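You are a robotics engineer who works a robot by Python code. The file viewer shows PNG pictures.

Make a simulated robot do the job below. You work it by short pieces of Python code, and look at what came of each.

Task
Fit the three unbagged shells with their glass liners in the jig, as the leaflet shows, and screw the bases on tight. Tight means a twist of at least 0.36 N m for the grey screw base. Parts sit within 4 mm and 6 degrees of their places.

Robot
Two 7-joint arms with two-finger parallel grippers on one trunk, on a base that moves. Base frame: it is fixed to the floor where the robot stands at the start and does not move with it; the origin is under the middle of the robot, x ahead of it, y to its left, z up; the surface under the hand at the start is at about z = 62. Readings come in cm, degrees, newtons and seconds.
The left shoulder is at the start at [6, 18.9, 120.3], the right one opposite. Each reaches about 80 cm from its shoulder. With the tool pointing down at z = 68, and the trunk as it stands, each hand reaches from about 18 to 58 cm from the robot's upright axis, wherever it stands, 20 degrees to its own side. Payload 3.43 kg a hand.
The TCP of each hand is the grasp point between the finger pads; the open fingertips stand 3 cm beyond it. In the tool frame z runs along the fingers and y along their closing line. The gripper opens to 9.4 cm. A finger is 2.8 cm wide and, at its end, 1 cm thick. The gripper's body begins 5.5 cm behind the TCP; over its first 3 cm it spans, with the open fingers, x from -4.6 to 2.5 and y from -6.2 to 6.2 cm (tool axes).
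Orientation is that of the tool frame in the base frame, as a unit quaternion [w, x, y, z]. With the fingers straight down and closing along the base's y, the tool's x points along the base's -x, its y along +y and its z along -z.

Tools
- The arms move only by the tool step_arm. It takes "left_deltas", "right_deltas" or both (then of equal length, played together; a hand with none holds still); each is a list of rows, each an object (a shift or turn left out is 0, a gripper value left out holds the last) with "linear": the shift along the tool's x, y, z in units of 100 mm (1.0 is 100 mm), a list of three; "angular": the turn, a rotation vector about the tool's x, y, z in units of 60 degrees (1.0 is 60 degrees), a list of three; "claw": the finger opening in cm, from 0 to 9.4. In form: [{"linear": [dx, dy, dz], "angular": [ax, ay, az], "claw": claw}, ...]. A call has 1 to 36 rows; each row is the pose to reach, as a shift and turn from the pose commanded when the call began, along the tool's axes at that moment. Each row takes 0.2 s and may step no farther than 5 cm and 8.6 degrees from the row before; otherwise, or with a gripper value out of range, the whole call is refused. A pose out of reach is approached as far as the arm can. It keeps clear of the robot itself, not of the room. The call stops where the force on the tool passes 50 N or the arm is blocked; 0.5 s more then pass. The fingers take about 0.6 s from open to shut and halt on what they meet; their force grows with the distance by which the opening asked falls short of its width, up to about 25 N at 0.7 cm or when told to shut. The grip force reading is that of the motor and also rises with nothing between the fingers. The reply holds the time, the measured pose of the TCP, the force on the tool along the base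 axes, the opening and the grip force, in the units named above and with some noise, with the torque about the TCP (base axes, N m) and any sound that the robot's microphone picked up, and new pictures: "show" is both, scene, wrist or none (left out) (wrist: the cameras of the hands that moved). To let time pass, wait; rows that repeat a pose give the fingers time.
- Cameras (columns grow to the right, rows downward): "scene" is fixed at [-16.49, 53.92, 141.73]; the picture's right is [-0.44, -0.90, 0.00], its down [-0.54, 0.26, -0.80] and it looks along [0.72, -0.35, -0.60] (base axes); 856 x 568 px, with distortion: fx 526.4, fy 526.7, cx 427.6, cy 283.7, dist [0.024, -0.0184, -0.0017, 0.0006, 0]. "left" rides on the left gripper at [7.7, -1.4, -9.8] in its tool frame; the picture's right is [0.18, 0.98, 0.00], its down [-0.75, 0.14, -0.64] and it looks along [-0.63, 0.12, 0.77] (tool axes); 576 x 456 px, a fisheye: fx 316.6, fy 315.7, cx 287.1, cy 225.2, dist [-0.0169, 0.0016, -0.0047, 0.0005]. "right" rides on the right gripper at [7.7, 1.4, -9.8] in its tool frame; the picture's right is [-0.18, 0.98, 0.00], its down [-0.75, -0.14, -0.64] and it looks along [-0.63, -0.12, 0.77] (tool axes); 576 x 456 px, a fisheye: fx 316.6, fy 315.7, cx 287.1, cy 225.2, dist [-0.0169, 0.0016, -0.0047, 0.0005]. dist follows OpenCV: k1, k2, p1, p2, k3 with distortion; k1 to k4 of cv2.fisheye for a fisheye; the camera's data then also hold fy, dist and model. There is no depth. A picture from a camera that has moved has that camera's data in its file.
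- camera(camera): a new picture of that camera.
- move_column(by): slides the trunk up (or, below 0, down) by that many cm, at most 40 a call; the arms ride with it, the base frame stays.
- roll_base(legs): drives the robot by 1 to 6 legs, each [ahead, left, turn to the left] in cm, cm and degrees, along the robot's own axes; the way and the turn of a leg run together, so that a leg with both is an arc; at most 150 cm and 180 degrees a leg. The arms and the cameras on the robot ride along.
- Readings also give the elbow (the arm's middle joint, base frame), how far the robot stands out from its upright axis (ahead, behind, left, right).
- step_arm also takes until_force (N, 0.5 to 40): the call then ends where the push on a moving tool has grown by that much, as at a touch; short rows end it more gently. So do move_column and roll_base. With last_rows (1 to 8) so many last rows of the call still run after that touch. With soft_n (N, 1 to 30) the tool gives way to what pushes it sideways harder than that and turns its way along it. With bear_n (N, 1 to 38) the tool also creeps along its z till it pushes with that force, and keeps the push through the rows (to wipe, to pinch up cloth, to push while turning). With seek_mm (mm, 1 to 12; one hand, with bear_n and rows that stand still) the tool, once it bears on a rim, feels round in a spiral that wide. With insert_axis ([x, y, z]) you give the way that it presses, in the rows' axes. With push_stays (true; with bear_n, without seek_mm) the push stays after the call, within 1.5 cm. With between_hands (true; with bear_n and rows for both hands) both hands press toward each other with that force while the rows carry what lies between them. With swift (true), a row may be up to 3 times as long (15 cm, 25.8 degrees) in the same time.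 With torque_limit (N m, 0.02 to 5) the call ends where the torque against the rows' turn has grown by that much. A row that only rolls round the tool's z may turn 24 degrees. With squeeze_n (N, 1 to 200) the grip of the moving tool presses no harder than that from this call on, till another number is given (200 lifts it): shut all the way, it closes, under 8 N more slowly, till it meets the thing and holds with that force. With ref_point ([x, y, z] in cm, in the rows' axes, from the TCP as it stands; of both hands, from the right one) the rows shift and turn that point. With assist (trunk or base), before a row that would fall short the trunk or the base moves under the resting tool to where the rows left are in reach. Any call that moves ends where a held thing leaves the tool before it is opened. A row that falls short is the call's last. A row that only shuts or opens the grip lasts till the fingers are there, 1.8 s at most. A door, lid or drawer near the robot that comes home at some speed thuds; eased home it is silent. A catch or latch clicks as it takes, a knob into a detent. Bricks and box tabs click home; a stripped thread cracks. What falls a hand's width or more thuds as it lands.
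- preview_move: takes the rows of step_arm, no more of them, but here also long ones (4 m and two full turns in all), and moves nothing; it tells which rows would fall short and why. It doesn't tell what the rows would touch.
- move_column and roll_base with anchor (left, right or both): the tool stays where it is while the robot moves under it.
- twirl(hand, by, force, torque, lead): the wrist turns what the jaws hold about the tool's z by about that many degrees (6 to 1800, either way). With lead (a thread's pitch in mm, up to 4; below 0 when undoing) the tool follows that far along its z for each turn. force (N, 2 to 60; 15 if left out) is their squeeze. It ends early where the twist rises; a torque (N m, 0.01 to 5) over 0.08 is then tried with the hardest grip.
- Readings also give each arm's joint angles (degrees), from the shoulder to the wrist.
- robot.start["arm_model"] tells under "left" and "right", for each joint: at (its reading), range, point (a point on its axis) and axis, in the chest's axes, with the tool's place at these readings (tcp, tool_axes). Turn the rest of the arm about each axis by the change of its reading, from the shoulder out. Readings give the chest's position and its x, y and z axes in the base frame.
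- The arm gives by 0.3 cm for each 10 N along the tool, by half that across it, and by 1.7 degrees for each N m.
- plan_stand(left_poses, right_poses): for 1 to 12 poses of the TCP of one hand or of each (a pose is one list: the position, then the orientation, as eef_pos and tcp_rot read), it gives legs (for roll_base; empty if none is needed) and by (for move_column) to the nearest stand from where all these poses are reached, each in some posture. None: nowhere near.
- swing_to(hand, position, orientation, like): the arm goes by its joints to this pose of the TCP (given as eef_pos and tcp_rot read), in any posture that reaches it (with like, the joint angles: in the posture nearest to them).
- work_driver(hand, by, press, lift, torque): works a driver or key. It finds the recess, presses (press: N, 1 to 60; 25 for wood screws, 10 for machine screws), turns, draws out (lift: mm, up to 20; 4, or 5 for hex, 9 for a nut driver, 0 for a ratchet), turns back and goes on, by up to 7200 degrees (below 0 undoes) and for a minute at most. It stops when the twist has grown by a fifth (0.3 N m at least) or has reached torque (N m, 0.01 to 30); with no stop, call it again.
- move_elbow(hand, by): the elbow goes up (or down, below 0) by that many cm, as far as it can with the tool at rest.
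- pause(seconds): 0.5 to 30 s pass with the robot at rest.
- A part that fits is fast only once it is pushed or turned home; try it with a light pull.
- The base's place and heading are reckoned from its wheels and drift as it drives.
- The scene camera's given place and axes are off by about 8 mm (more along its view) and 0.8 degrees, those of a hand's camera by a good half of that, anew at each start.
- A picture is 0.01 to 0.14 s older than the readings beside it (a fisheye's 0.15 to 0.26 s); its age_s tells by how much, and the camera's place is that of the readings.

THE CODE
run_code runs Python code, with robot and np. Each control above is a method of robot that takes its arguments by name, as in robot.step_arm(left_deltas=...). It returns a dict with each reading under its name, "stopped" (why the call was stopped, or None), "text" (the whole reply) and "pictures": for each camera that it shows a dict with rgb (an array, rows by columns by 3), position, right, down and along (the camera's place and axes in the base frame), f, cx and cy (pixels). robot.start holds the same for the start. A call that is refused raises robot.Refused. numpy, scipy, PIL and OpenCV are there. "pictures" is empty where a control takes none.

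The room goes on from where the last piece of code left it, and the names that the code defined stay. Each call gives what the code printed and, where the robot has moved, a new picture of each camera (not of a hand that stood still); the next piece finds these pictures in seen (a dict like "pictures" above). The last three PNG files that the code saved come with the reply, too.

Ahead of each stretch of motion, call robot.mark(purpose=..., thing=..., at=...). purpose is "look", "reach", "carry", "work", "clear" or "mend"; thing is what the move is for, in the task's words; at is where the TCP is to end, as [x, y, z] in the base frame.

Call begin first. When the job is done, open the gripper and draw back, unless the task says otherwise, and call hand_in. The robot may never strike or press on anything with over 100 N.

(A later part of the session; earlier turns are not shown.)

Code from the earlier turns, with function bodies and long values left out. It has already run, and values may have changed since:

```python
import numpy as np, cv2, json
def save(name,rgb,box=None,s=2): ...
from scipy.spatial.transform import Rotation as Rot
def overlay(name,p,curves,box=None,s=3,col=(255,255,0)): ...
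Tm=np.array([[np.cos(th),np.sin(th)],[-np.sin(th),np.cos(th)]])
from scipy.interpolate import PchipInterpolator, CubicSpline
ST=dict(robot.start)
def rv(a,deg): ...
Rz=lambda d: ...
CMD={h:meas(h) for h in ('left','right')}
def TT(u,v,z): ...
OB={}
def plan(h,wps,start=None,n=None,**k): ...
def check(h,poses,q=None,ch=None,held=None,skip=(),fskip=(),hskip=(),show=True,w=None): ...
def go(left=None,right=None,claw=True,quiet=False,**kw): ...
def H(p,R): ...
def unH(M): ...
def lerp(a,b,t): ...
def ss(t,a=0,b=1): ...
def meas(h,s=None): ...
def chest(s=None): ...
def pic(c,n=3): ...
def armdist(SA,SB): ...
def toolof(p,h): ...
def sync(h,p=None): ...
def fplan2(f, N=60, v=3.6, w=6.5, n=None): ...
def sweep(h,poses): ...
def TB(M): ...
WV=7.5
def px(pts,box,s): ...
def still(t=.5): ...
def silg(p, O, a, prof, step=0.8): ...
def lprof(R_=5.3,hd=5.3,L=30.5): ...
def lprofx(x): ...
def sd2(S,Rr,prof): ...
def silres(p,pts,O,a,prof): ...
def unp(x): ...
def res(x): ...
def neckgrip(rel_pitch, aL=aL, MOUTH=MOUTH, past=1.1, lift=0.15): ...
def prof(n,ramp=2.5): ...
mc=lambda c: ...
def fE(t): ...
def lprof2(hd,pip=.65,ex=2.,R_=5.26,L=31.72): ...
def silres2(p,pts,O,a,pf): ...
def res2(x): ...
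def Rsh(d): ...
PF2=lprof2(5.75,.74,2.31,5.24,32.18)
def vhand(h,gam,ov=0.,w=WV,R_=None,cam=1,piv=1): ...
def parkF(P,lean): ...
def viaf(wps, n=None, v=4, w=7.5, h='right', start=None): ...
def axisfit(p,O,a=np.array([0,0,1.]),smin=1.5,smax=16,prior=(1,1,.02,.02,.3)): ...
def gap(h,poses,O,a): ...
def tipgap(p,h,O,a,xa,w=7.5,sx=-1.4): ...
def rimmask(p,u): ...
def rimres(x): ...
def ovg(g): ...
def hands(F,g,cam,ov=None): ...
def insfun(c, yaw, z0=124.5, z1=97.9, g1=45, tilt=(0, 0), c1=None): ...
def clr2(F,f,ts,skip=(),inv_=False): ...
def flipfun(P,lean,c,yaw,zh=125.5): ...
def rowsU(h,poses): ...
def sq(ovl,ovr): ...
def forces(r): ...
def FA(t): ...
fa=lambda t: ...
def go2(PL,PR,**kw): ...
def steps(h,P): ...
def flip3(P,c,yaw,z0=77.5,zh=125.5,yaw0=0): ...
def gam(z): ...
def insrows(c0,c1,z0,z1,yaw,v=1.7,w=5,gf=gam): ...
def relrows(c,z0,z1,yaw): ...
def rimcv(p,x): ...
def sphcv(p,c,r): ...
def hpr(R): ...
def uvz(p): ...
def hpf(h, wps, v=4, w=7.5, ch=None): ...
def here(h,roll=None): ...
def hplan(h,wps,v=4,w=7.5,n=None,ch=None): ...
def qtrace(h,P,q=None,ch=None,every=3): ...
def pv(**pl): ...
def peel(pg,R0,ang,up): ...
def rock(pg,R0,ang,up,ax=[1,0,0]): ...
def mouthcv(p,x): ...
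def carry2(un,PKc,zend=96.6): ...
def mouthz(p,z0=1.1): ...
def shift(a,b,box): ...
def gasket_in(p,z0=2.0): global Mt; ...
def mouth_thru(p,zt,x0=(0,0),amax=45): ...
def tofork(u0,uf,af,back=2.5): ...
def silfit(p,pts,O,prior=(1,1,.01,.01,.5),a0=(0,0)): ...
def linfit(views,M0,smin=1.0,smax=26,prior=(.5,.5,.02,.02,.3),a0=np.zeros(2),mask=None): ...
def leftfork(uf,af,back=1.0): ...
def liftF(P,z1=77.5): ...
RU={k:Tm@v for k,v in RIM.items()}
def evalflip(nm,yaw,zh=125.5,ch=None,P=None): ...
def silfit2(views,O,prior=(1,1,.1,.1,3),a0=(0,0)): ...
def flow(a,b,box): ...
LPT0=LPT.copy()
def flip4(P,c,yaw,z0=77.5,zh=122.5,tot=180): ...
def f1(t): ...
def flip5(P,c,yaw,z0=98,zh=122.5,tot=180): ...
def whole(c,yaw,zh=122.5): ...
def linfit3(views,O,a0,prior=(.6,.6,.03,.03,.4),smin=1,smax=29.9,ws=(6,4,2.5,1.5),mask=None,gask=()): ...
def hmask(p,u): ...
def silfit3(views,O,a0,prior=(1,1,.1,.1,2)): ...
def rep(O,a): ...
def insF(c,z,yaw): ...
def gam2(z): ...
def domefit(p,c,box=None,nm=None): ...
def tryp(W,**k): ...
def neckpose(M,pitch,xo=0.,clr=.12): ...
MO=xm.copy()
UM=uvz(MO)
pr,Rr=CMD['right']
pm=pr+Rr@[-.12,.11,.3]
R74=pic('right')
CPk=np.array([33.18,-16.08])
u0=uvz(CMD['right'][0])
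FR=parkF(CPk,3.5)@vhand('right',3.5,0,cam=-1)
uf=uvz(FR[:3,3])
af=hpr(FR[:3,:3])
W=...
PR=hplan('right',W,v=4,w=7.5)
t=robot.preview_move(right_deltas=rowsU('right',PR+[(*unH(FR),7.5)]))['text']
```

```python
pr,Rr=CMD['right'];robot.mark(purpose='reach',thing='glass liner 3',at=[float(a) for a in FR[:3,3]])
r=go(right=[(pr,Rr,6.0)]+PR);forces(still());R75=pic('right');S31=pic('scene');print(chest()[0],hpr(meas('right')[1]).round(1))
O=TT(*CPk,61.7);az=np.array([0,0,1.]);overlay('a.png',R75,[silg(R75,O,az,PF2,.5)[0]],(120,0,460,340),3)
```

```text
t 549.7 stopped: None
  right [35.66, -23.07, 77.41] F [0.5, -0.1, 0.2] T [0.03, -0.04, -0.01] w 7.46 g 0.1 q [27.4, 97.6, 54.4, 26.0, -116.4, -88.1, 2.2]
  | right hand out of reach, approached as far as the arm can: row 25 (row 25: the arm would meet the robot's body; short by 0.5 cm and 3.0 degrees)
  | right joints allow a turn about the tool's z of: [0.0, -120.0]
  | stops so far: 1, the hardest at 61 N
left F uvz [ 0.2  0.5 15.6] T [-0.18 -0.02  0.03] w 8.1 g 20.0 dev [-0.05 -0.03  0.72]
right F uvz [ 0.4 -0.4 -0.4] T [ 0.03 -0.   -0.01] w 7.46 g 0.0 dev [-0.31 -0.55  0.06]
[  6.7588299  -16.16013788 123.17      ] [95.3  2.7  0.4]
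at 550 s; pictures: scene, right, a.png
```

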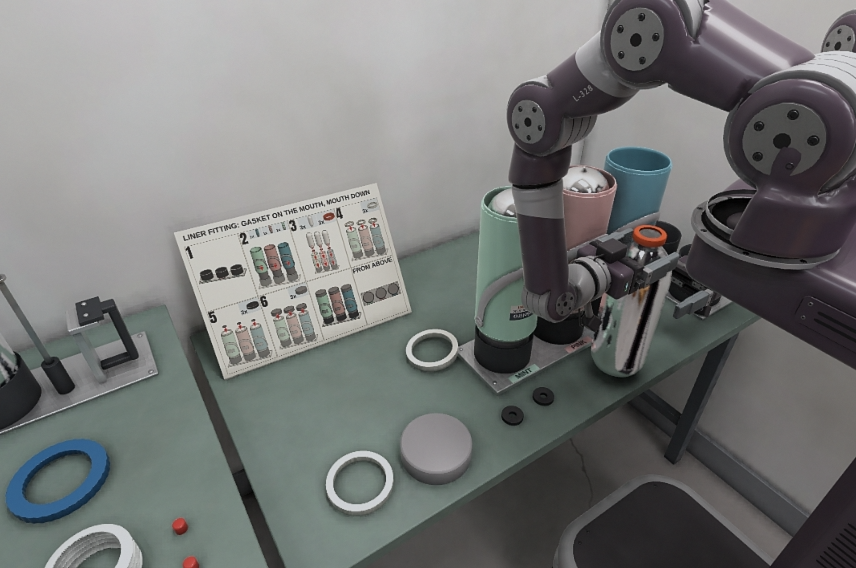

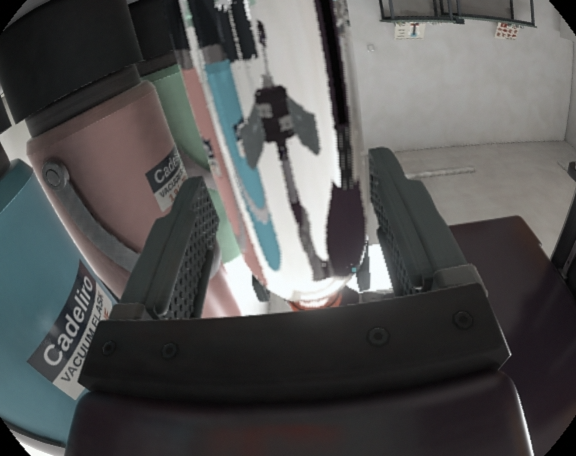

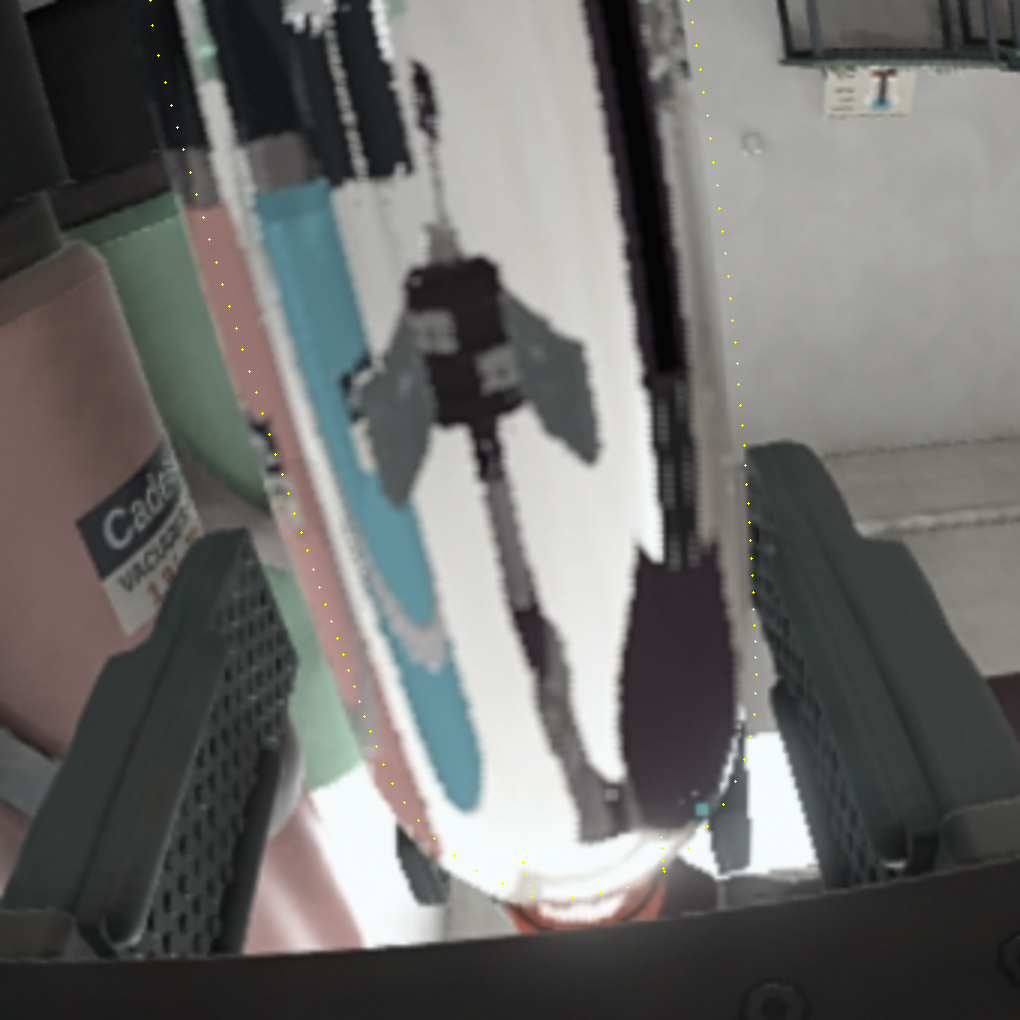

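```python
print(r['text'][-330:])
pts=px([(188,215),(215,305),(243,405),(285,535),(320,650),(352,735),(390,820),(697,130),(712,250),(730,380),(742,520),(745,640),(740,730),(722,800)],(120,0),3)
O1,a1=silfit2([(R75,pts)],O,prior=(1,1,.02,.02,.1));Mt=toolof(R75,'right');print(uvz(O1),uvz(O1+a1*15.5),uvz(O1+a1*32.2),np.degrees(Tm@a1[:2]).round(1),uvz(Mt[:3,3]),hpr(Mt[:3,:3]).round(1),uvz(meas('right')[0]))
overlay('a.png',R75,[silg(R75,O1,a1,PF2,.5)[0]],(120,0,460,340),3)
SC=15.9;sync('right');FR=parkF(CPk,3.5)@vhand('right',3.5,0,cam=-1)
print(robot.preview_move(right_deltas=rowsU('right',plan('right',[(*unH(FR),7.5)],v=.7)))['text'][:300])
```

```text
turn about the tool's z of: [0.0, -120.0]
trunk travel left (down, up): [-84.9, 14.1]
robot x, y, heading: [6.83, -16.19, 5.6]
stands out: [39.3, 25.5, 28.1, 35.6]
chest position: [6.87, -16.13, 123.17]
chest axes: [[0.9954, 0.0961, -0.0008], [-0.0961, 0.9954, 0.0003], [0.0008, -0.0002, 1.0]]
stops so far: 1, the hardest at 61 N
res [ 0.01 -0.03  0.   -0.03  0.04 -0.02  0.03 -0.04 -0.05  0.05  0.09  0.02
 -0.08  0.  ]
[ 33.31 -16.02  61.7 ] [ 33.46 -16.36  77.2 ] [ 33.61 -16.74  93.89] [ 0.5 -1.3] [ 32.86 -26.54  77.23] [95.3  2.9  0.4] [ 32.87 -26.52  77.4 ]
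every row is in reach
at 550 s; pictures: scene, a.png
```

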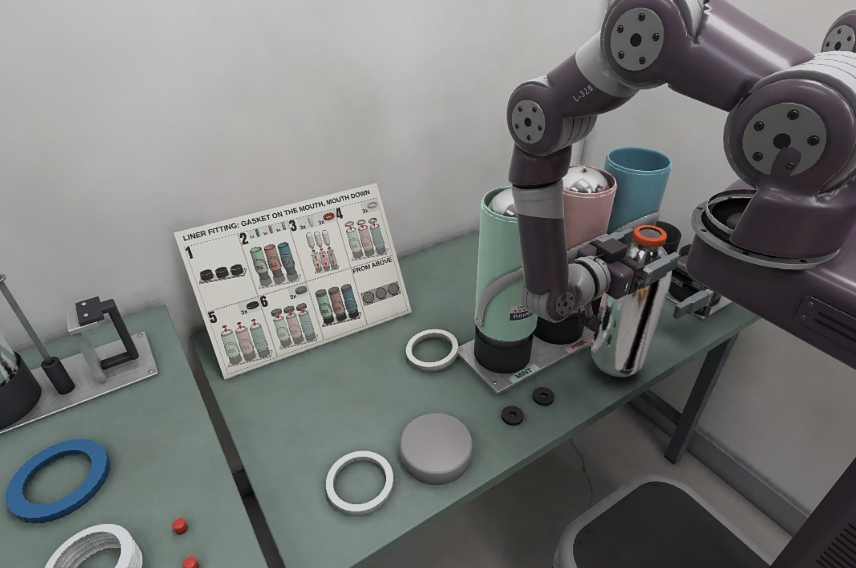

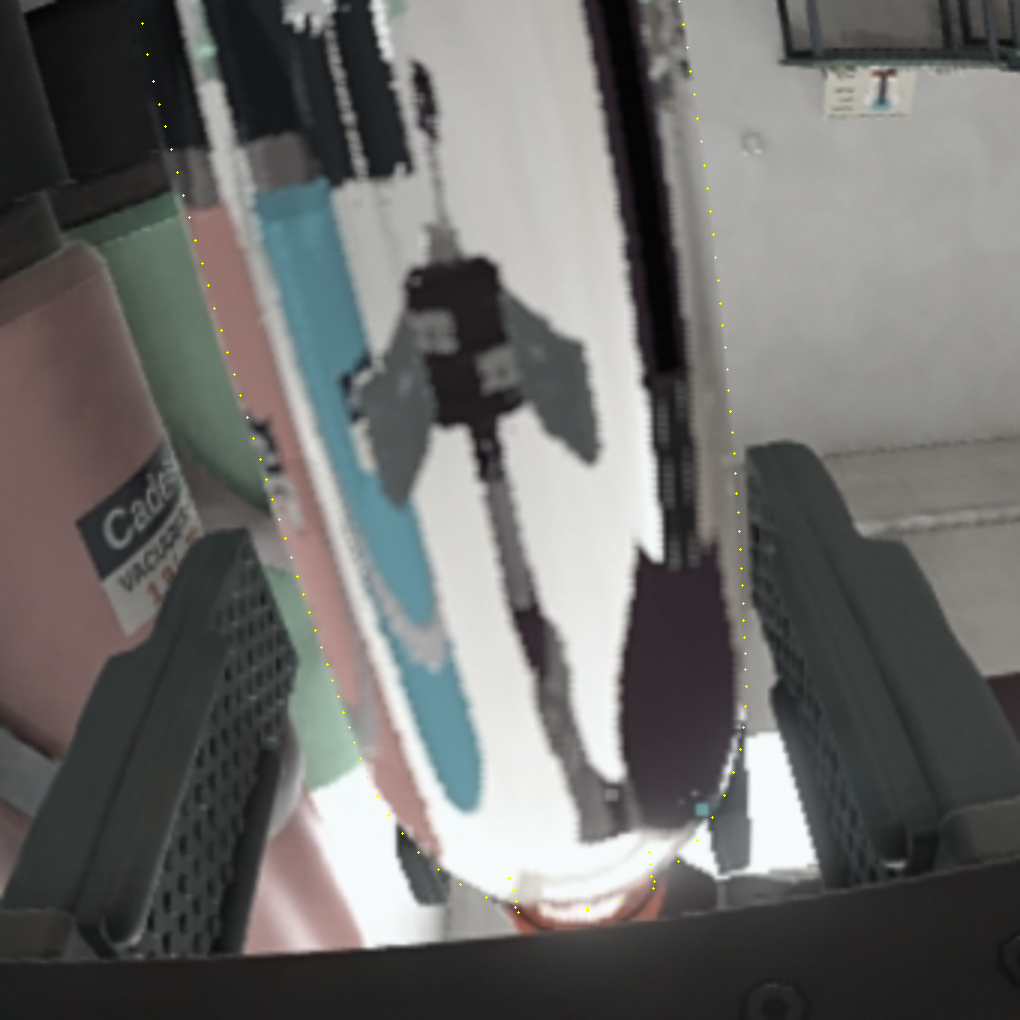

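```python
CPk=np.array([33.3,-16.1]);FR=parkF(CPk,3.5)@vhand('right',3.5,0,cam=-1);pf,Rf=unH(FR)
r=go(right=plan('right',[(pf-Rf[:,2]*.9,Rf,7.5)],v=.9),claw=False);forces(still());print(hpr(meas('right')[1]).round(1))
dv=np.linalg.norm(meas('right')[0]-CMD['right'][0]);da=np.degrees(Rot.from_matrix(meas('right')[1]@Rf.T).magnitude());print(dv,da)
```

```text
t 551.4 stopped: None
  right [35.82, -21.21, 77.6] F [0.3, -0.1, 0.5] T [0.03, -0.01, -0.01] w 7.46 g 0.1 q [22.8, 100.1, 52.3, 25.1, -113.1, -90.8, 2.1]
  | right joints allow a turn about the tool's z of: [180.0, -180.0]
  | stops so far: 1, the hardest at 61 N
left F uvz [-0.   0.2 15.4] T [-0.17 -0.01  0.01] w 8.1 g 19.7 dev [-0.05 -0.03  0.72]
right F uvz [0.3 0.  0.2] T [ 0.02 -0.01 -0.02] w 7.46 g 0.1 dev [-0.04  0.03  0.01]
[96.6  0.2 -0.3]
0.05229277700799256 0.3558721052759598
at 552 s; pictures: scene, right
```

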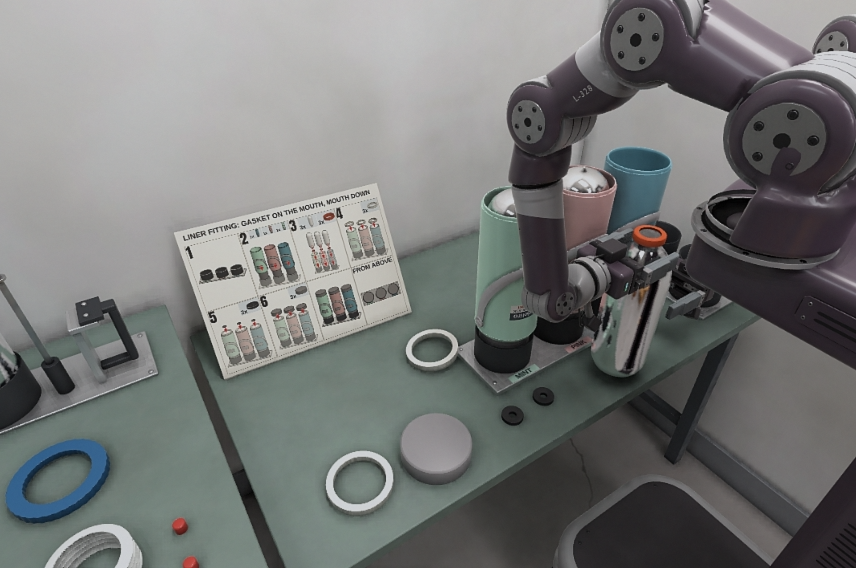

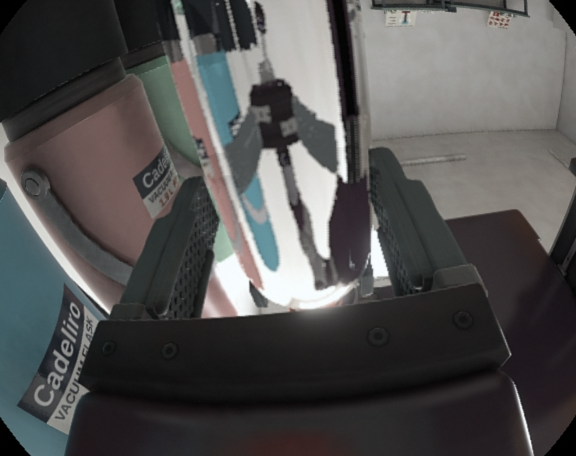

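```python
PR=plan('right',[(pf,Rf,7.5)],v=.4,n=5);n=len(PR);pl,Rl=CMD['left'];dl=TT(-.35,-1.55,0)
PL=[(pl+dl*s,Rl,0) for s in ss(np.arange(1,n+1)/n)]
r=go(left=PL,right=PR,claw=False);forces(still());R76=pic('right');overlay('a.png',R76,[],(120,0,460,340),3)
```

```text
t 553.2 stopped: None
  left [35.12, -12.82, 90.71] F [-0.4, 1.1, 15.6] T [-0.11, -0.24, 0.06] w 8.1 g 20.2 q [5.3, 70.0, 50.6, 75.6, -95.1, -89.4, -16.7]
  right [35.97, -20.5, 77.57] F [2.6, -1.4, 0.5] T [0.01, 0.01, -0.12] w 7.52 g 1.1 q [21.1, 100.0, 52.6, 25.3, -111.1, -90.6, 1.7]
  | left joints allow a turn about the tool's z of: [170.0, -190.0]
  | right joints allow a turn about the tool's z of: [180.0, -180.0]
  | stops so far: 1, the hardest at 61 N
left F uvz [-0.2  1.3 16.3] T [-0.09 -0.27 -0.01] w 8.1 g 19.7 dev [0.11 0.12 0.66]
right F uvz [ 1.6 -2.1 -0. ] T [-0.    0.06 -0.09] w 7.53 g 1.0 dev [ 0.1  -0.18 -0.07]
at 554 s; pictures: scene, right, left, a.png
```

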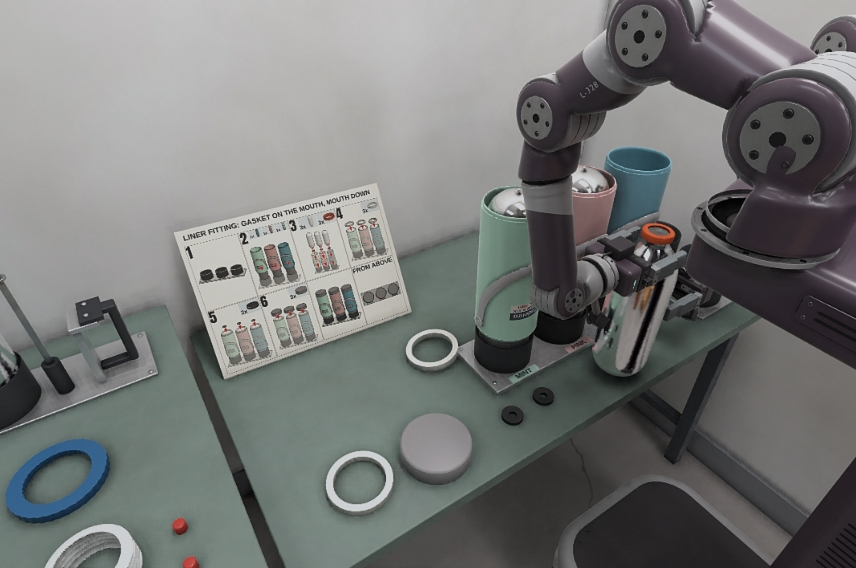

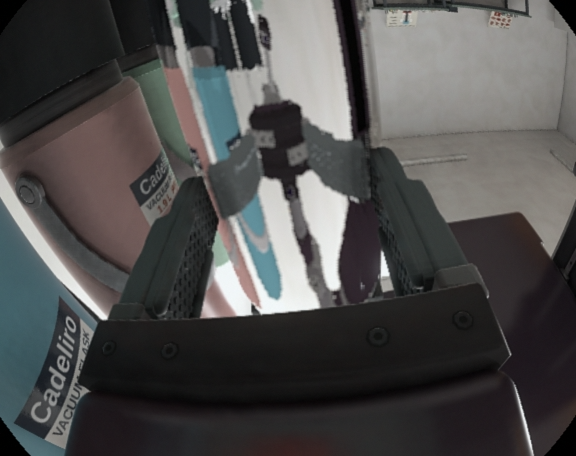

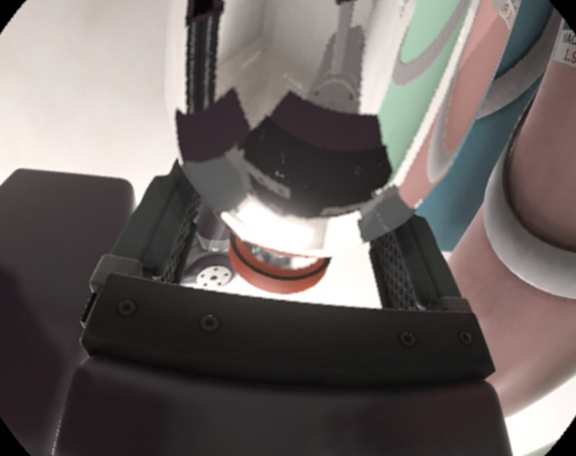

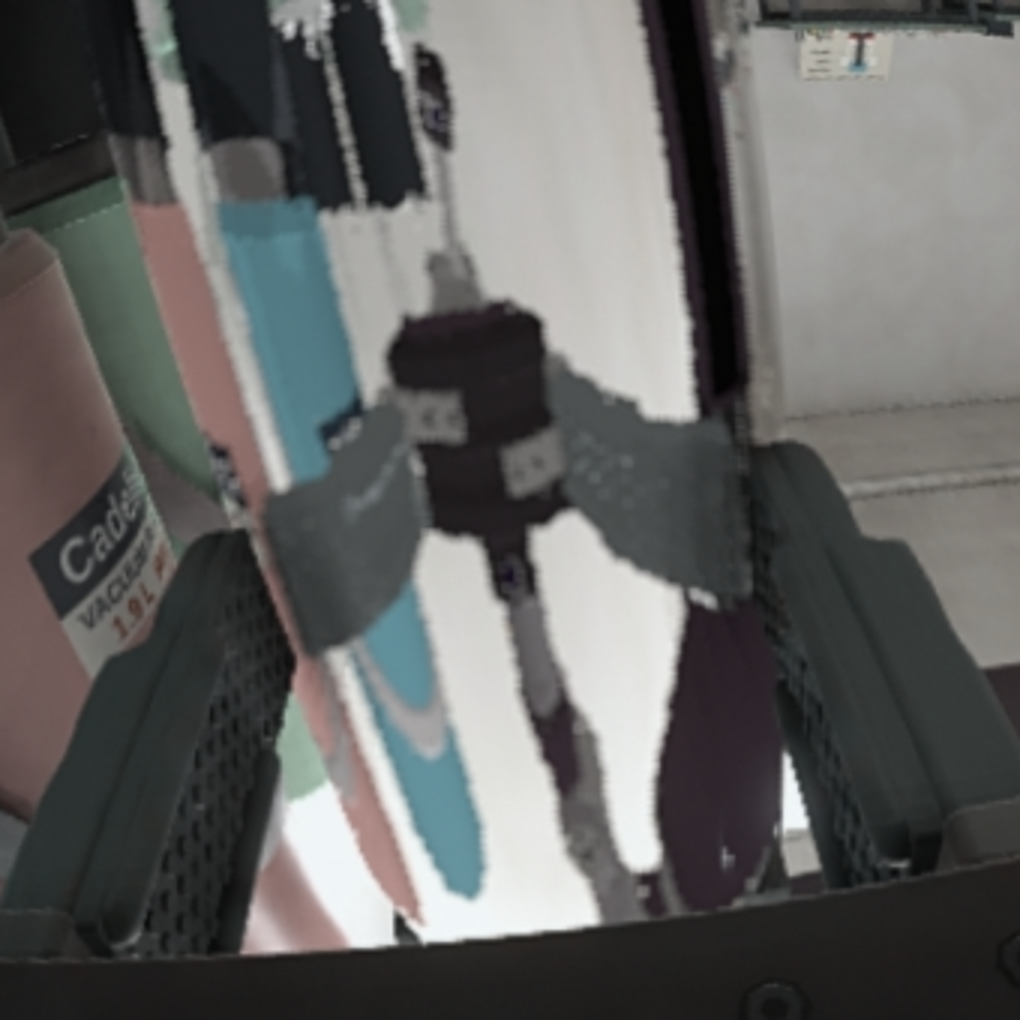

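```python
CPk=CPk+[.08,0];FR=parkF(CPk,3.5)@vhand('right',3.5,0,cam=-1);pl,Rl=CMD['left']
r=go(left=[(pl,Rl,0),(pl+TT(.05,0,0),Rl,8.7),(pl+TT(.1,0,.3),Rl,9.4),(pl+TT(.1,0,.6),Rl,9.4)],right=[(*unH(FR),7.5)]*4,claw=('left',));r=still();forces(r);S32=pic('scene')
Ms,as_,cvs=linfit([S32],MO+TT(-.3,-2,0),prior=(1,1,.03,.03,.3),a0=TT(0,-.05,0)[:2]);print(uvz(Ms),np.degrees(Tm@as_[:2]).round(1))
sync('left');FL=parkF(CPk,0)@vhand('left',0,0,cam=-1);uf=uvz(FL[:3,3]);af=hpr(FL[:3,:3]);u0=uvz(CMD['left'][0])
PL=hplan('left',[here('left',0),((u0[0],-10.5,u0[2]+.2),0,-83.5,0,0,9.4),((33.3,-7.4,85),0,-83.5,0,0,8.4),((uf[0],uf[1]+.8,uf[2]),0,af[0],af[1],0,7.5)],v=3,w=6);aL_=parkF(CPk,3.5)[:3,2];print(gap('left',PL,TT(*CPk,62),aL_));check('left',PL,skip=('linP',))
print(robot.preview_move(left_deltas=rowsU('left',PL))['text'][:200])
```

```text
t 555.7 stopped: None
  left [35.3, -13.02, 90.95] F [-0.8, -0.6, -0.3] T [0.03, -0.02, -0.01] w 9.39 g 0.1 q [5.2, 69.2, 50.7, 76.3, -95.1, -89.1, -16.3]
  right [35.96, -20.37, 77.61] F [-1.1, -0.9, 0.4] T [0.02, -0.01, -0.03] w 7.44 g 0.2 q [20.9, 99.9, 52.7, 25.4, -111.1, -90.6, 1.6]
  | left joints allow a turn about the tool's z of: [170.0, -190.0]
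  | right joints allow a turn about the tool's z of: [180.0, -180.0]
  | stops so far: 1, the hardest at 61 N
left F uvz [0.2 0.2 0.1] T [0.01 0.02 0.02] w 9.39 g 0.1 dev [ 0.19 -0.07  0.3 ]
right F uvz [-0.  -0.   0.2] T [ 0.01 -0.01 -0.01] w 7.44 g 0.3 dev [ 0.05 -0.04 -0.03]
fit [ 0.26 -0.24 -0.01  0.01 -0.16] cost 0.29 77
[ 33.71 -18.38  93.75] [-0.3 -2.2]
[0.4 0.6 1.8 2.5 2.9 2.8 2.3 1.6 1.3]
left n 9 ikerr 0.00 qend [  23.  104.   34.   46. -113.  -88.   -4.] qmin [   7.   69.   34.   46. -116.  -88.  -16.] qmax [ 26. 104.  50.  76. -97. -85.  -4.] 
    [(('body', 'mintJ'), (2.1, 2)), (('fing', 'pinkJ'), (2.4, 0)), (('fing', 'mintJ'), (2.5, 3)), (('body', 'pinkJ'), (3.5, 0)), (('arm', 'mintJ'), (3.6, 0))]
every row is in reach
at 556 s; pictures: scene, right, left
```

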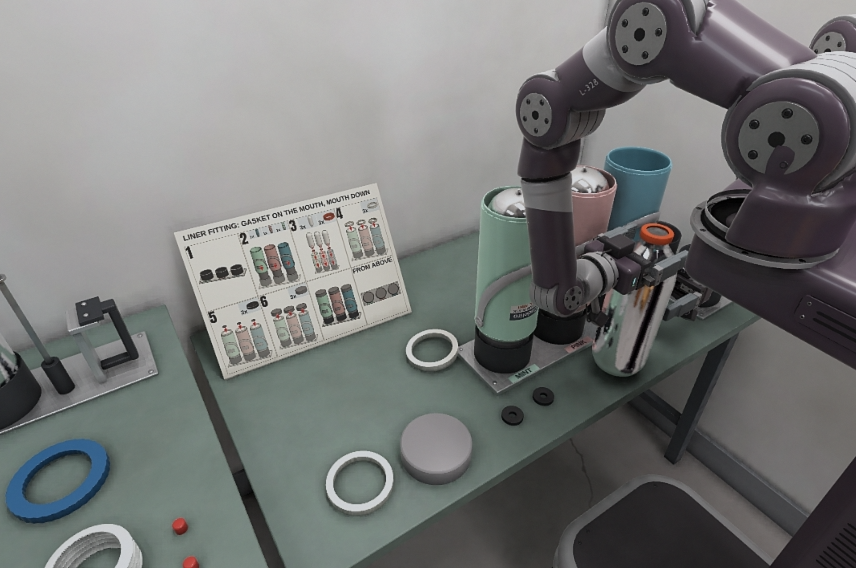

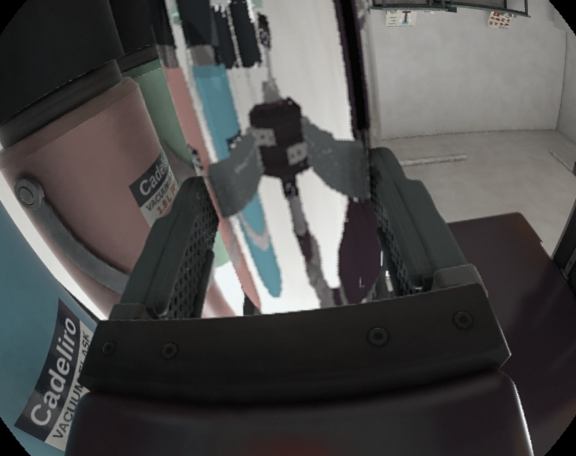

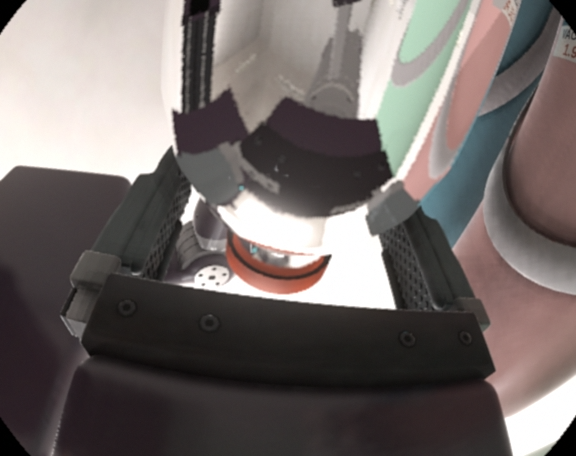

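```python
robot.mark(purpose='reach',thing='glass liner 3',at=[float(a) for a in FL[:3,3]])
r=go(left=PL);forces(still());L31_=pic('left');print(chest()[0],hpr(meas('left')[1]).round(1))
overlay('a.png',L31_,[silg(L31_,TT(*CPk,61.8),aL_,PF2,.5)[0]],(120,0,460,340),3)
```

```text
t 558.4 stopped: None
  left [34.35, -5.19, 77.76] F [0.2, -0.2, -0.5] T [-0.01, -0.02, 0.03] w 7.47 g 0.2 q [23.9, 103.8, 34.7, 46.6, -113.6, -88.2, -4.9]
  | left joints allow a turn about the tool's z of: [180.0, -180.0]
  | stops so far: 1, the hardest at 61 N
left F uvz [-0.1  0.  -0.2] T [ 0.03  0.02 -0.02] w 7.47 g 0.1 dev [-0.08  0.04 -0.13]
right F uvz [ 0.2 -0.1  0.2] T [0.   0.02 0.  ] w 7.44 g 0.4 dev [ 0.04 -0.02 -0.04]
[  6.72833859 -16.13063737 123.16      ] [-83.1  -0.1   0.2]
at 559 s; pictures: scene, right, left, a.png
```

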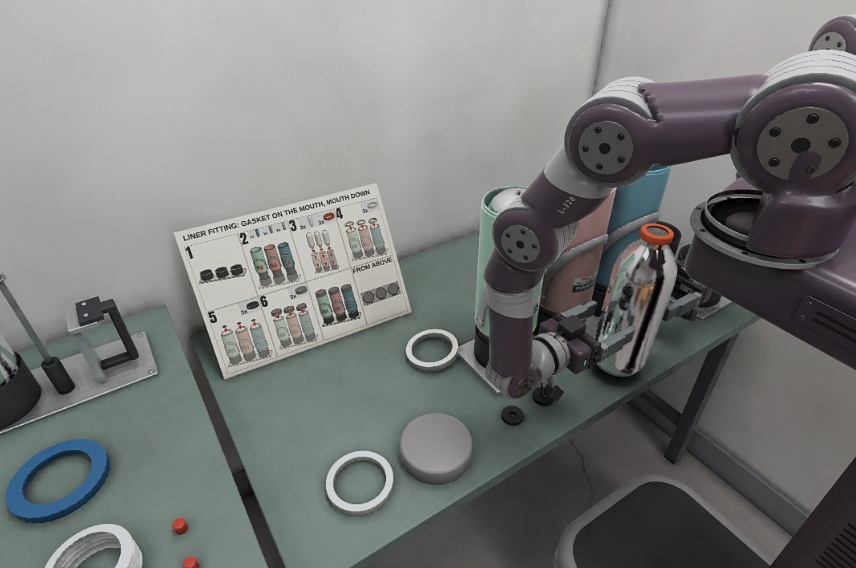

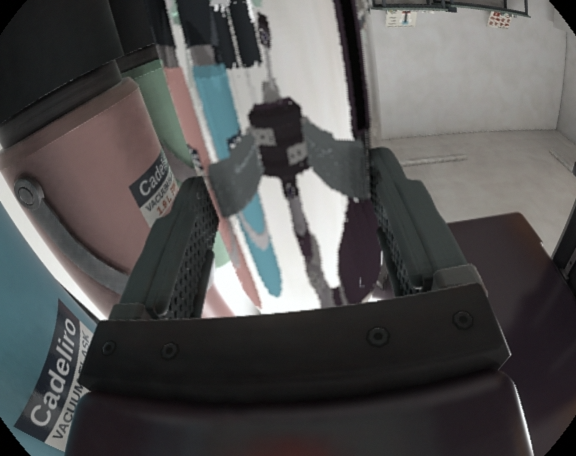

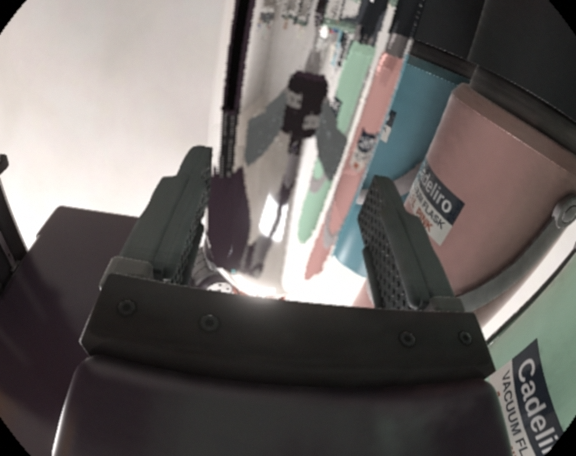

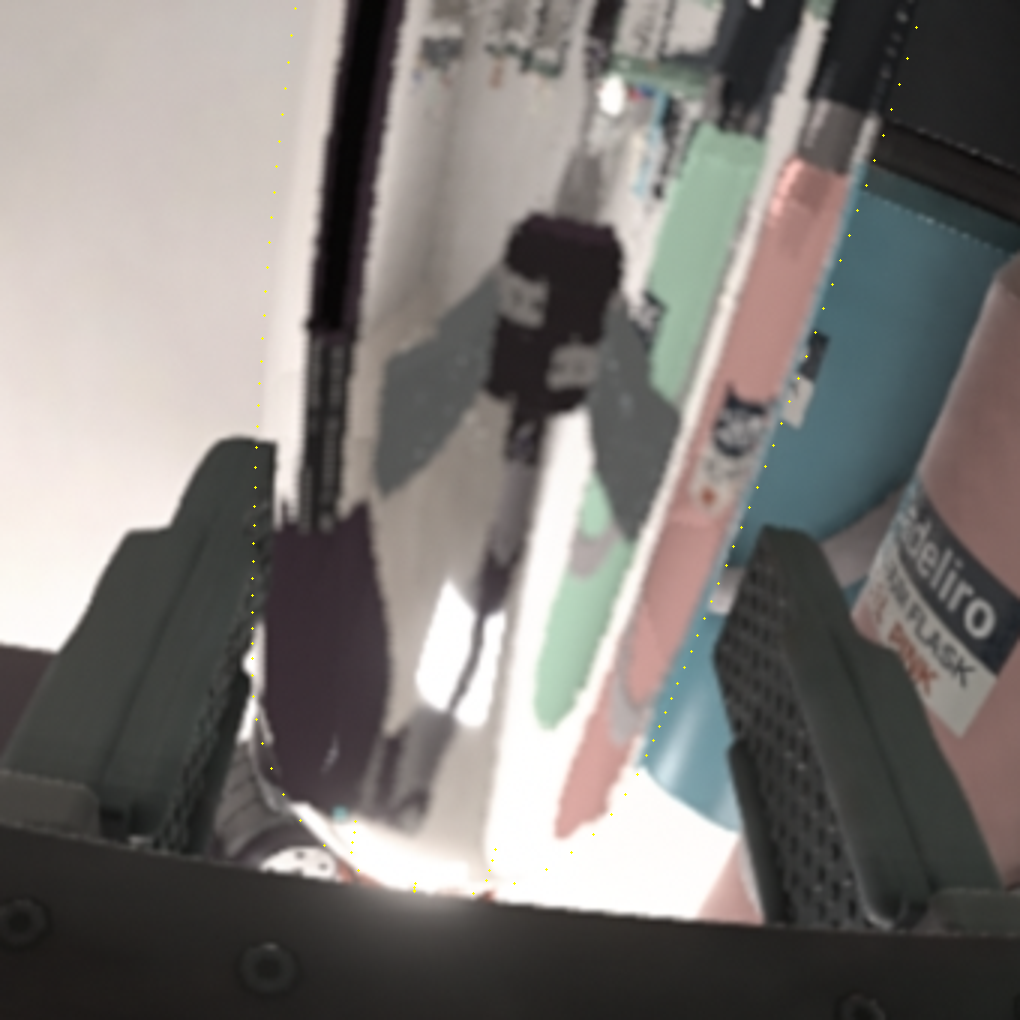

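```python
CPk=CPk+[0,-.08];OV=1.3;Fu=parkF(CPk,0)
def lp(o): return (*unH(Fu@vhand('left',0,o,cam=-1)),WV)
def rp(lean,o): return (*unH(parkF(CPk,lean)@vhand('right',lean,o,cam=-1)),WV)
PL=[lp(o) for o in (-.4,0,.25,.35,.4,.5,.75,1.05,OV,OV)];PR=[rp(3.5,0),rp(3.0,0),rp(2,0),rp(1,0),rp(0,.1),rp(0,.45),rp(0,.75),rp(0,1.05),rp(0,OV),rp(0,OV)]
t=robot.preview_move(left_deltas=rowsU('left',PL),right_deltas=rowsU('right',PR))['text'];print(t[:200])
if t.startswith('every'):
    r=go2(PL,PR);forces(still());R77=pic('right');L32_=pic('left');S33=pic('scene')
    save('a.png',np.hstack([L32_['rgb'][:340,120:460],R77['rgb'][:340,120:460]]),None,2.4)
```

```text
every row is in reach
t 561.0 stopped: None
  left [34.53, -6.5, 77.83] F [-0.8, 27.4, 0.9] T [-0.18, 0.04, 0.2] w 7.95 g 13.4 q [21.1, 103.4, 35.4, 47.1, -110.2, -88.1, -5.8]
  right [35.95, -18.83, 77.76] F [1.0, -27.6, 1.3] T [-0.01, 0.03, 0.1] w 7.99 g 16.0 q [17.3, 98.6, 53.8, 26.4, -107.9, -89.9, 0.9]
  | left joints allow a turn about the tool's z of: [180.0, -180.0]
  | right joints allow a turn about the tool's z of: [180.0, -180.0]
  | stops so far: 1, the hardest at 61 N
left F uvz [ 2.7 27.1  0.8] T [-0.18 -0.01  0.2 ] w 7.95 g 13.6 dev [-0.03  0.87 -0.07]
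right F uvz [ -3.  -26.8  -0.3] T [-0.02  0.03  0.1 ] w 7.99 g 15.7 dev [ 0.19 -0.78 -0.14]
at 562 s; pictures: scene, right, left, a.png
```

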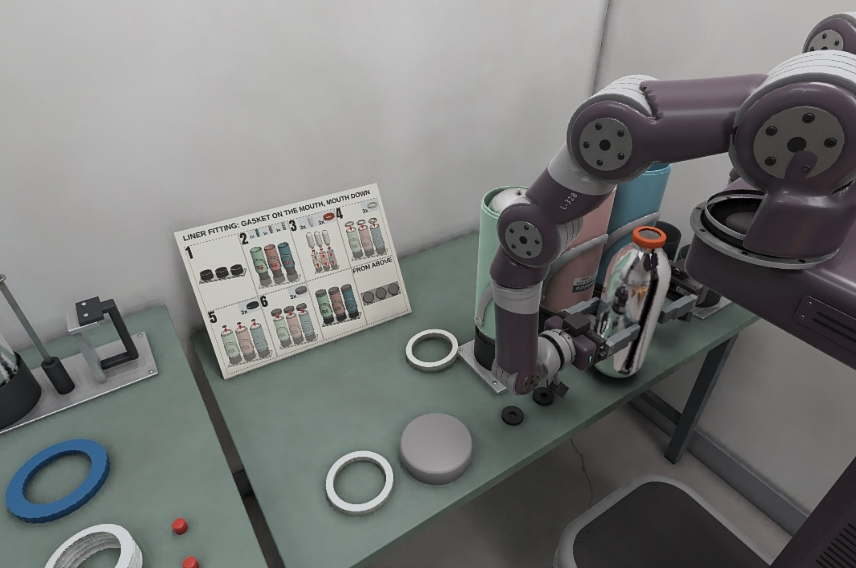

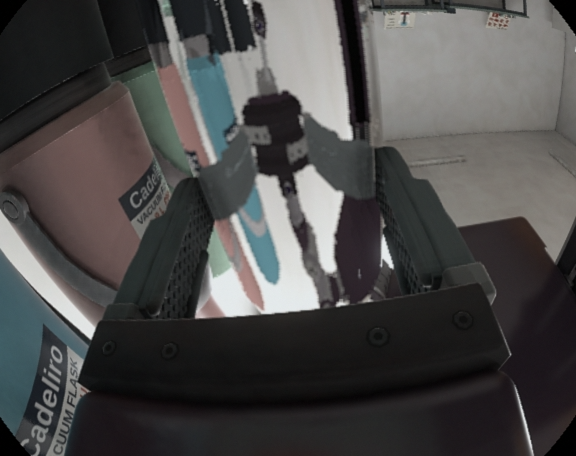

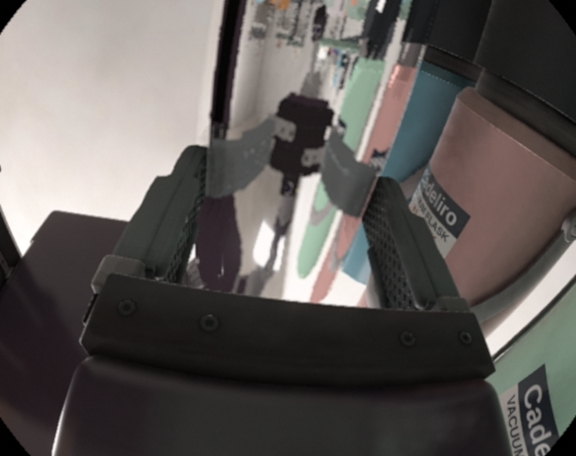

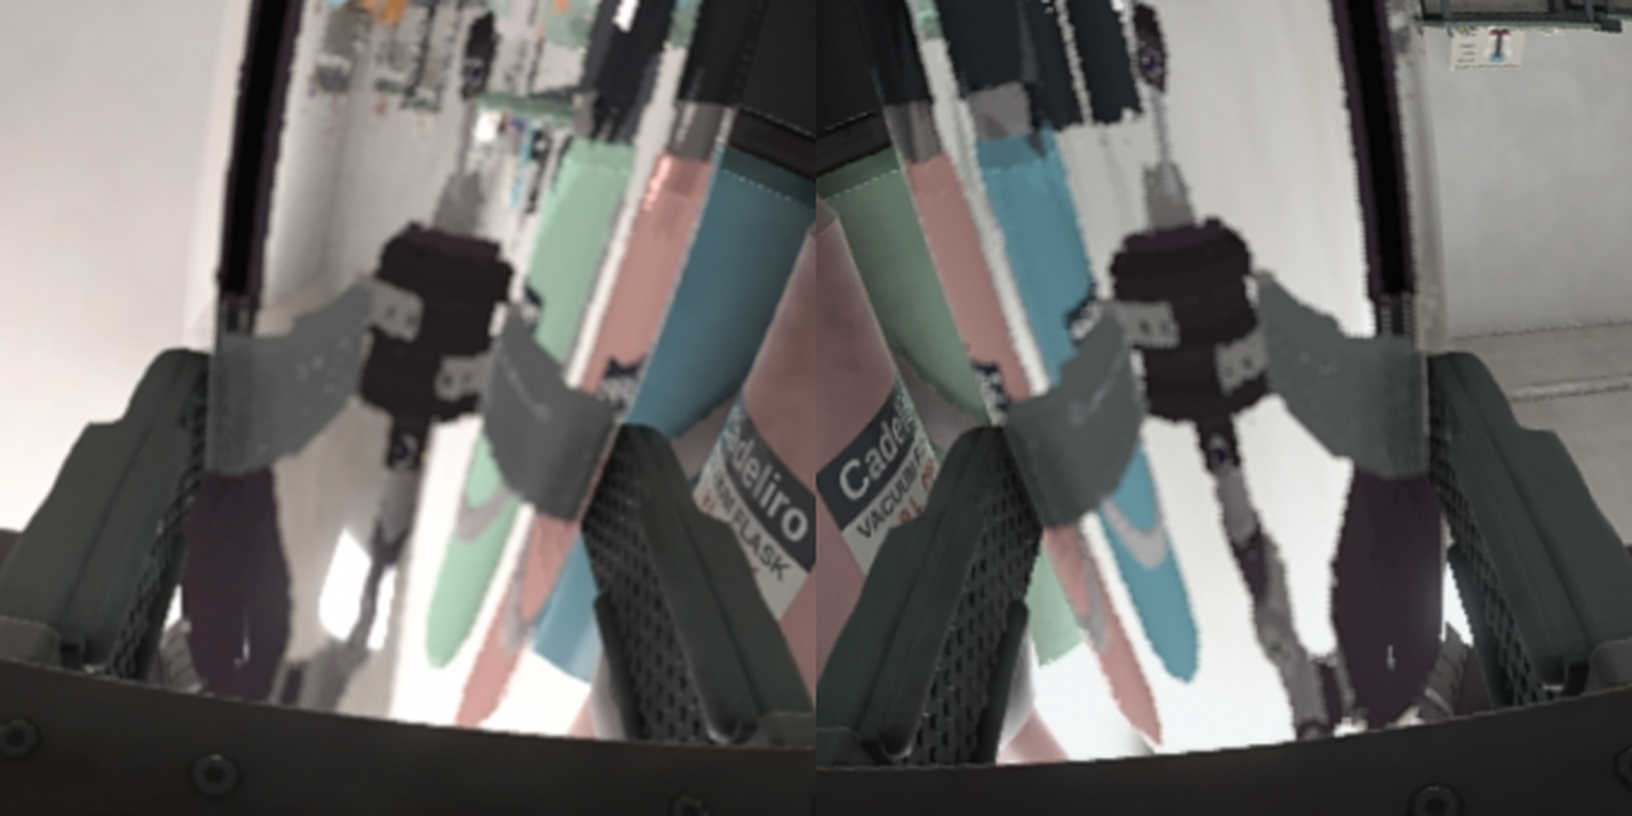

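```python
LPT=LPT0+[0,0,8-SC];OB.pop('linP',None);cB=RU['blue']+[-.15,.1];ROLL=0.
def flip6(P,c,yaw,z0=80.9,zh=119,tot=180):
    ts=[0,.22,.34,.55,.78,1];zs=[z0,104,113,118,119.3,zh];ws=[0,0,.06,.55,1,1]
    fz=PchipInterpolator(ts,zs);fw=PchipInterpolator(ts,ws);fth=PchipInterpolator([0,.2,.36,.9,1],[0,0,.12,.89,1])
    def F(t): return TB(H(np.r_[lerp(P,c,float(fw(t))),fz(t)],Rz(yaw*ss(t,.3,.9))@rv([0,1,0],-tot*float(fth(t)))))
    return F,(lambda t:hands(F(t),0,-1))
def whole(c,yaw,zh=119):
    F,f=flip6(CPk,c,yaw,zh=zh);a=fplan2(f,v=3.2,w=6.5,n=36);b=insrows(c,c,zh,97.8,yaw,gf=gam2);return F,f,a,b
for yaw in (-18,-22,-25): print(yaw);evalflip('blue',yaw,119)
```

```text
-18
   left min margin 20 at 37 [  -9.   45.   25.   72.  -97.  -95. -142.] end [ -16.   37.   52.   49. -125.  -59. -129.] hover [  -9.   47.   15.   79.  -97.  -95. -142.]
       [(('body', 'pinkD'), (0.2, 54)), (('fing', 'pinkJ'), (1.8, 54)), (('body', 'mintJ'), (2.1, 0)), (('fing', 'pinkD'), (2.7, 54))]
   right min margin 13 at 43 [  32.   27.   73.   58. -103.  -95. -159.] end [  23.   13.   69.   73. -117.  -53. -147.] hover [  32.   11.   60.   79. -102.  -97. -151.]
       [(('body', 'blueJ'), (2.1, 0)), (('fing', 'pinkJ'), (4.1, 0)), (('arm', 'blueJ'), (4.5, 0)), (('arm', 'wallR'), (4.6, 26))]
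   liner [('pinkJ', (1.8, 10)), ('pinkD', (2.8, 11)), ('table', (3.5, 0)), ('blueJ', (4.2, 33)), ('cupP', (4.5, 0))] steps [np.float64(6.8), np.float64(6.8)] [np.float64(3.3), np.float64(3.3)]
-22
   left min margin 17 at 37 [ -10.   47.   27.   64.  -99.  -98. -139.] end [ -16.   49.   27.   66. -125.  -59. -134.] hover [ -10.   49.   18.   71.  -99.  -98. -139.]
       [(('body', 'pinkD'), (0.8, 54)), (('fing', 'pinkJ'), (1.5, 54)), (('body', 'mintJ'), (2.1, 0)), (('fing', 'pinkD'), (2.4, 54))]
   right min margin 13 at 44 [  33.   20.   79.   59. -102.  -89. -159.] end [  23.   14.   64.   80. -111.  -49. -151.] hover [  33.    4.   67.   78. -100.  -95. -151.]
       [(('body', 'blueJ'), (2.1, 0)), (('fing', 'pinkJ'), (4.1, 0)), (('arm', 'blueJ'), (4.5, 0)), (('arm', 'wallR'), (5.1, 26))]
   liner [('pinkJ', (1.8, 10)), ('pinkD', (2.8, 11)), ('table', (3.5, 0)), ('blueJ', (4.2, 33)), ('cupP', (4.5, 0))] steps [np.float64(6.8), np.float64(6.8)] [np.float64(3.4), np.float64(3.4)]
-25
   left min margin 14 at 36 [ -10.   48.   27.   59. -100. -101. -135.] end [ -17.   48.   34.   56. -128.  -63. -132.] hover [ -10.   48.   25.   62. -100. -101. -135.]
       [(('fing', 'pinkJ'), (1.3, 54)), (('body', 'pinkD'), (1.4, 54)), (('body', 'mintJ'), (2.1, 0)), (('fing', 'pinkD'), (2.3, 54))]
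   right min margin 10 at 43 [  33.   21.   78.   63.  -98.  -92. -162.] end [  23.   10.   69.   79. -109.  -48. -150.] hover [  33.    6.   62.   86.  -98.  -94. -154.]
       [(('body', 'blueJ'), (2.1, 0)), (('fing', 'pinkJ'), (4.1, 0)), (('arm', 'blueJ'), (4.5, 0)), (('arm', 'wallR'), (5.5, 26))]
   liner [('pinkJ', (1.8, 10)), ('pinkD', (2.8, 11)), ('table', (3.5, 0)), ('blueJ', (4.2, 33)), ('cupP', (4.5, 0))] steps [np.float64(6.8), np.float64(6.8)] [np.float64(3.4), np.float64(3.4)]
at 562 s; pictures: none, as the robot has not moved
```

```python
YAW=-23
def flip6(P,c,yaw,z0=80.9,zh=119,tot=180):
    ts=[0,.23,.35,.55,.78,1];zs=[z0,106,114.5,118.5,119.3,zh];ws=[0,0,.05,.52,1,1]
    fz=PchipInterpolator(ts,zs);fw=PchipInterpolator(ts,ws);fth=PchipInterpolator([0,.22,.38,.9,1],[0,0,.12,.89,1])
    def F(t): return TB(H(np.r_[lerp(P,c,float(fw(t))),fz(t)],Rz(yaw*ss(t,.3,.9))@rv([0,1,0],-tot*float(fth(t)))))
    return F,(lambda t:hands(F(t),0,-1))
robot.mark(purpose='carry',thing='glass liner 3',at=[float(a) for a in hands(insF(cB,97.8,YAW),45,1)[1][0]])
W=[hands(TB(H(np.r_[CPk,77.9+dz],np.eye(3))),0,-1) for dz in (.5,1.5,2.5,3)]
r=go2([w[0] for w in W],[w[1] for w in W]);forces(still());S34=pic('scene')
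for S_ in (S33,S34):
    Ms,as_,cvs=linfit([S_],TT(33.6,-16.5,93.9+(3 if S_ is S34 else 0)),prior=(1,1,.03,.03,.6),smax=29);print(uvz(Ms),np.degrees(Tm@as_[:2]).round(1))
evalflip('blue',YAW,119);Ff,ff,(PLa,PRa),_=whole(cB,YAW);print(steps('left',PLa),steps('right',PRa))
print(robot.preview_move(left_deltas=rowsU('left',PLa),right_deltas=rowsU('right',PRa))['text'][:300])
```

```text
t 562.8 stopped: None
  left [34.51, -6.35, 80.74] F [-0.5, 25.0, -0.8] T [0.03, 0.1, 0.16] w 7.94 g 13.7 q [21.2, 94.3, 40.1, 54.5, -110.2, -86.6, -8.5]
  right [35.83, -18.83, 80.66] F [-0.6, -25.9, -3.3] T [-0.1, -0.1, 0.13] w 7.98 g 15.8 q [17.3, 88.6, 60.6, 32.1, -107.7, -89.3, -1.6]
  | left joints allow a turn about the tool's z of: [180.0, -180.0]
  | right joints allow a turn about the tool's z of: [180.0, -180.0]
  | stops so far: 1, the hardest at 61 N
left F uvz [ 2.5 26.1 -0.9] T [0.05 0.07 0.16] w 7.94 g 13.9 dev [-0.03  1.03 -0.16]
right F uvz [ -2.5 -26.1  -3.3] T [-0.13 -0.06  0.12] w 7.98 g 15.9 dev [ 0.07 -0.76 -0.24]
fit [ 0.43 -0.15  0.01 -0.01  0.06] cost 0.32 103
[ 34.01 -16.7   93.96] [ 0.4 -0.5]
fit [ 0.04  0.2  -0.   -0.    0.16] cost 0.23 102
[ 33.66 -16.31  97.06] [-0.3 -0.1]
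   left min margin 16 at 37 [ -10.   50.   23.   66. -100.  -99. -139.] end [ -17.   51.   24.   67. -125.  -59. -135.] hover [ -10.   52.   13.   74. -100.  -99. -139.]
       [(('body', 'pinkD'), (1.0, 54)), (('fing', 'pinkJ'), (1.4, 54)), (('body', 'mintJ'), (2.1, 0)), (('fing', 'pinkD'), (2.4, 54))]
   right min margin 12 at 43 [  33.   20.   83.   55.  -99.  -94. -158.] end [  23.   12.   66.   80. -111.  -49. -150.] hover [  33.    3.   69.   78.  -99.  -95. -150.]
       [(('body', 'blueJ'), (2.1, 0)), (('fing', 'pinkJ'), (4.1, 0)), (('arm', 'blueJ'), (4.5, 0)), (('arm', 'wallR'), (5.2, 26))]
   liner [('pinkJ', (3.0, 9)), ('table', (3.5, 0)), ('pinkD', (3.9, 11)), ('blueJ', (4.2, 33)), ('cupP', (4.5, 0))] steps [np.float64(7.0), np.float64(7.0)] [np.float64(3.4), np.float64(3.4)]
(np.float64(7.0), np.float64(3.4)) (np.float64(7.0), np.float64(3.4))
every row is in reach
at 563 s; pictures: scene, right, left
```

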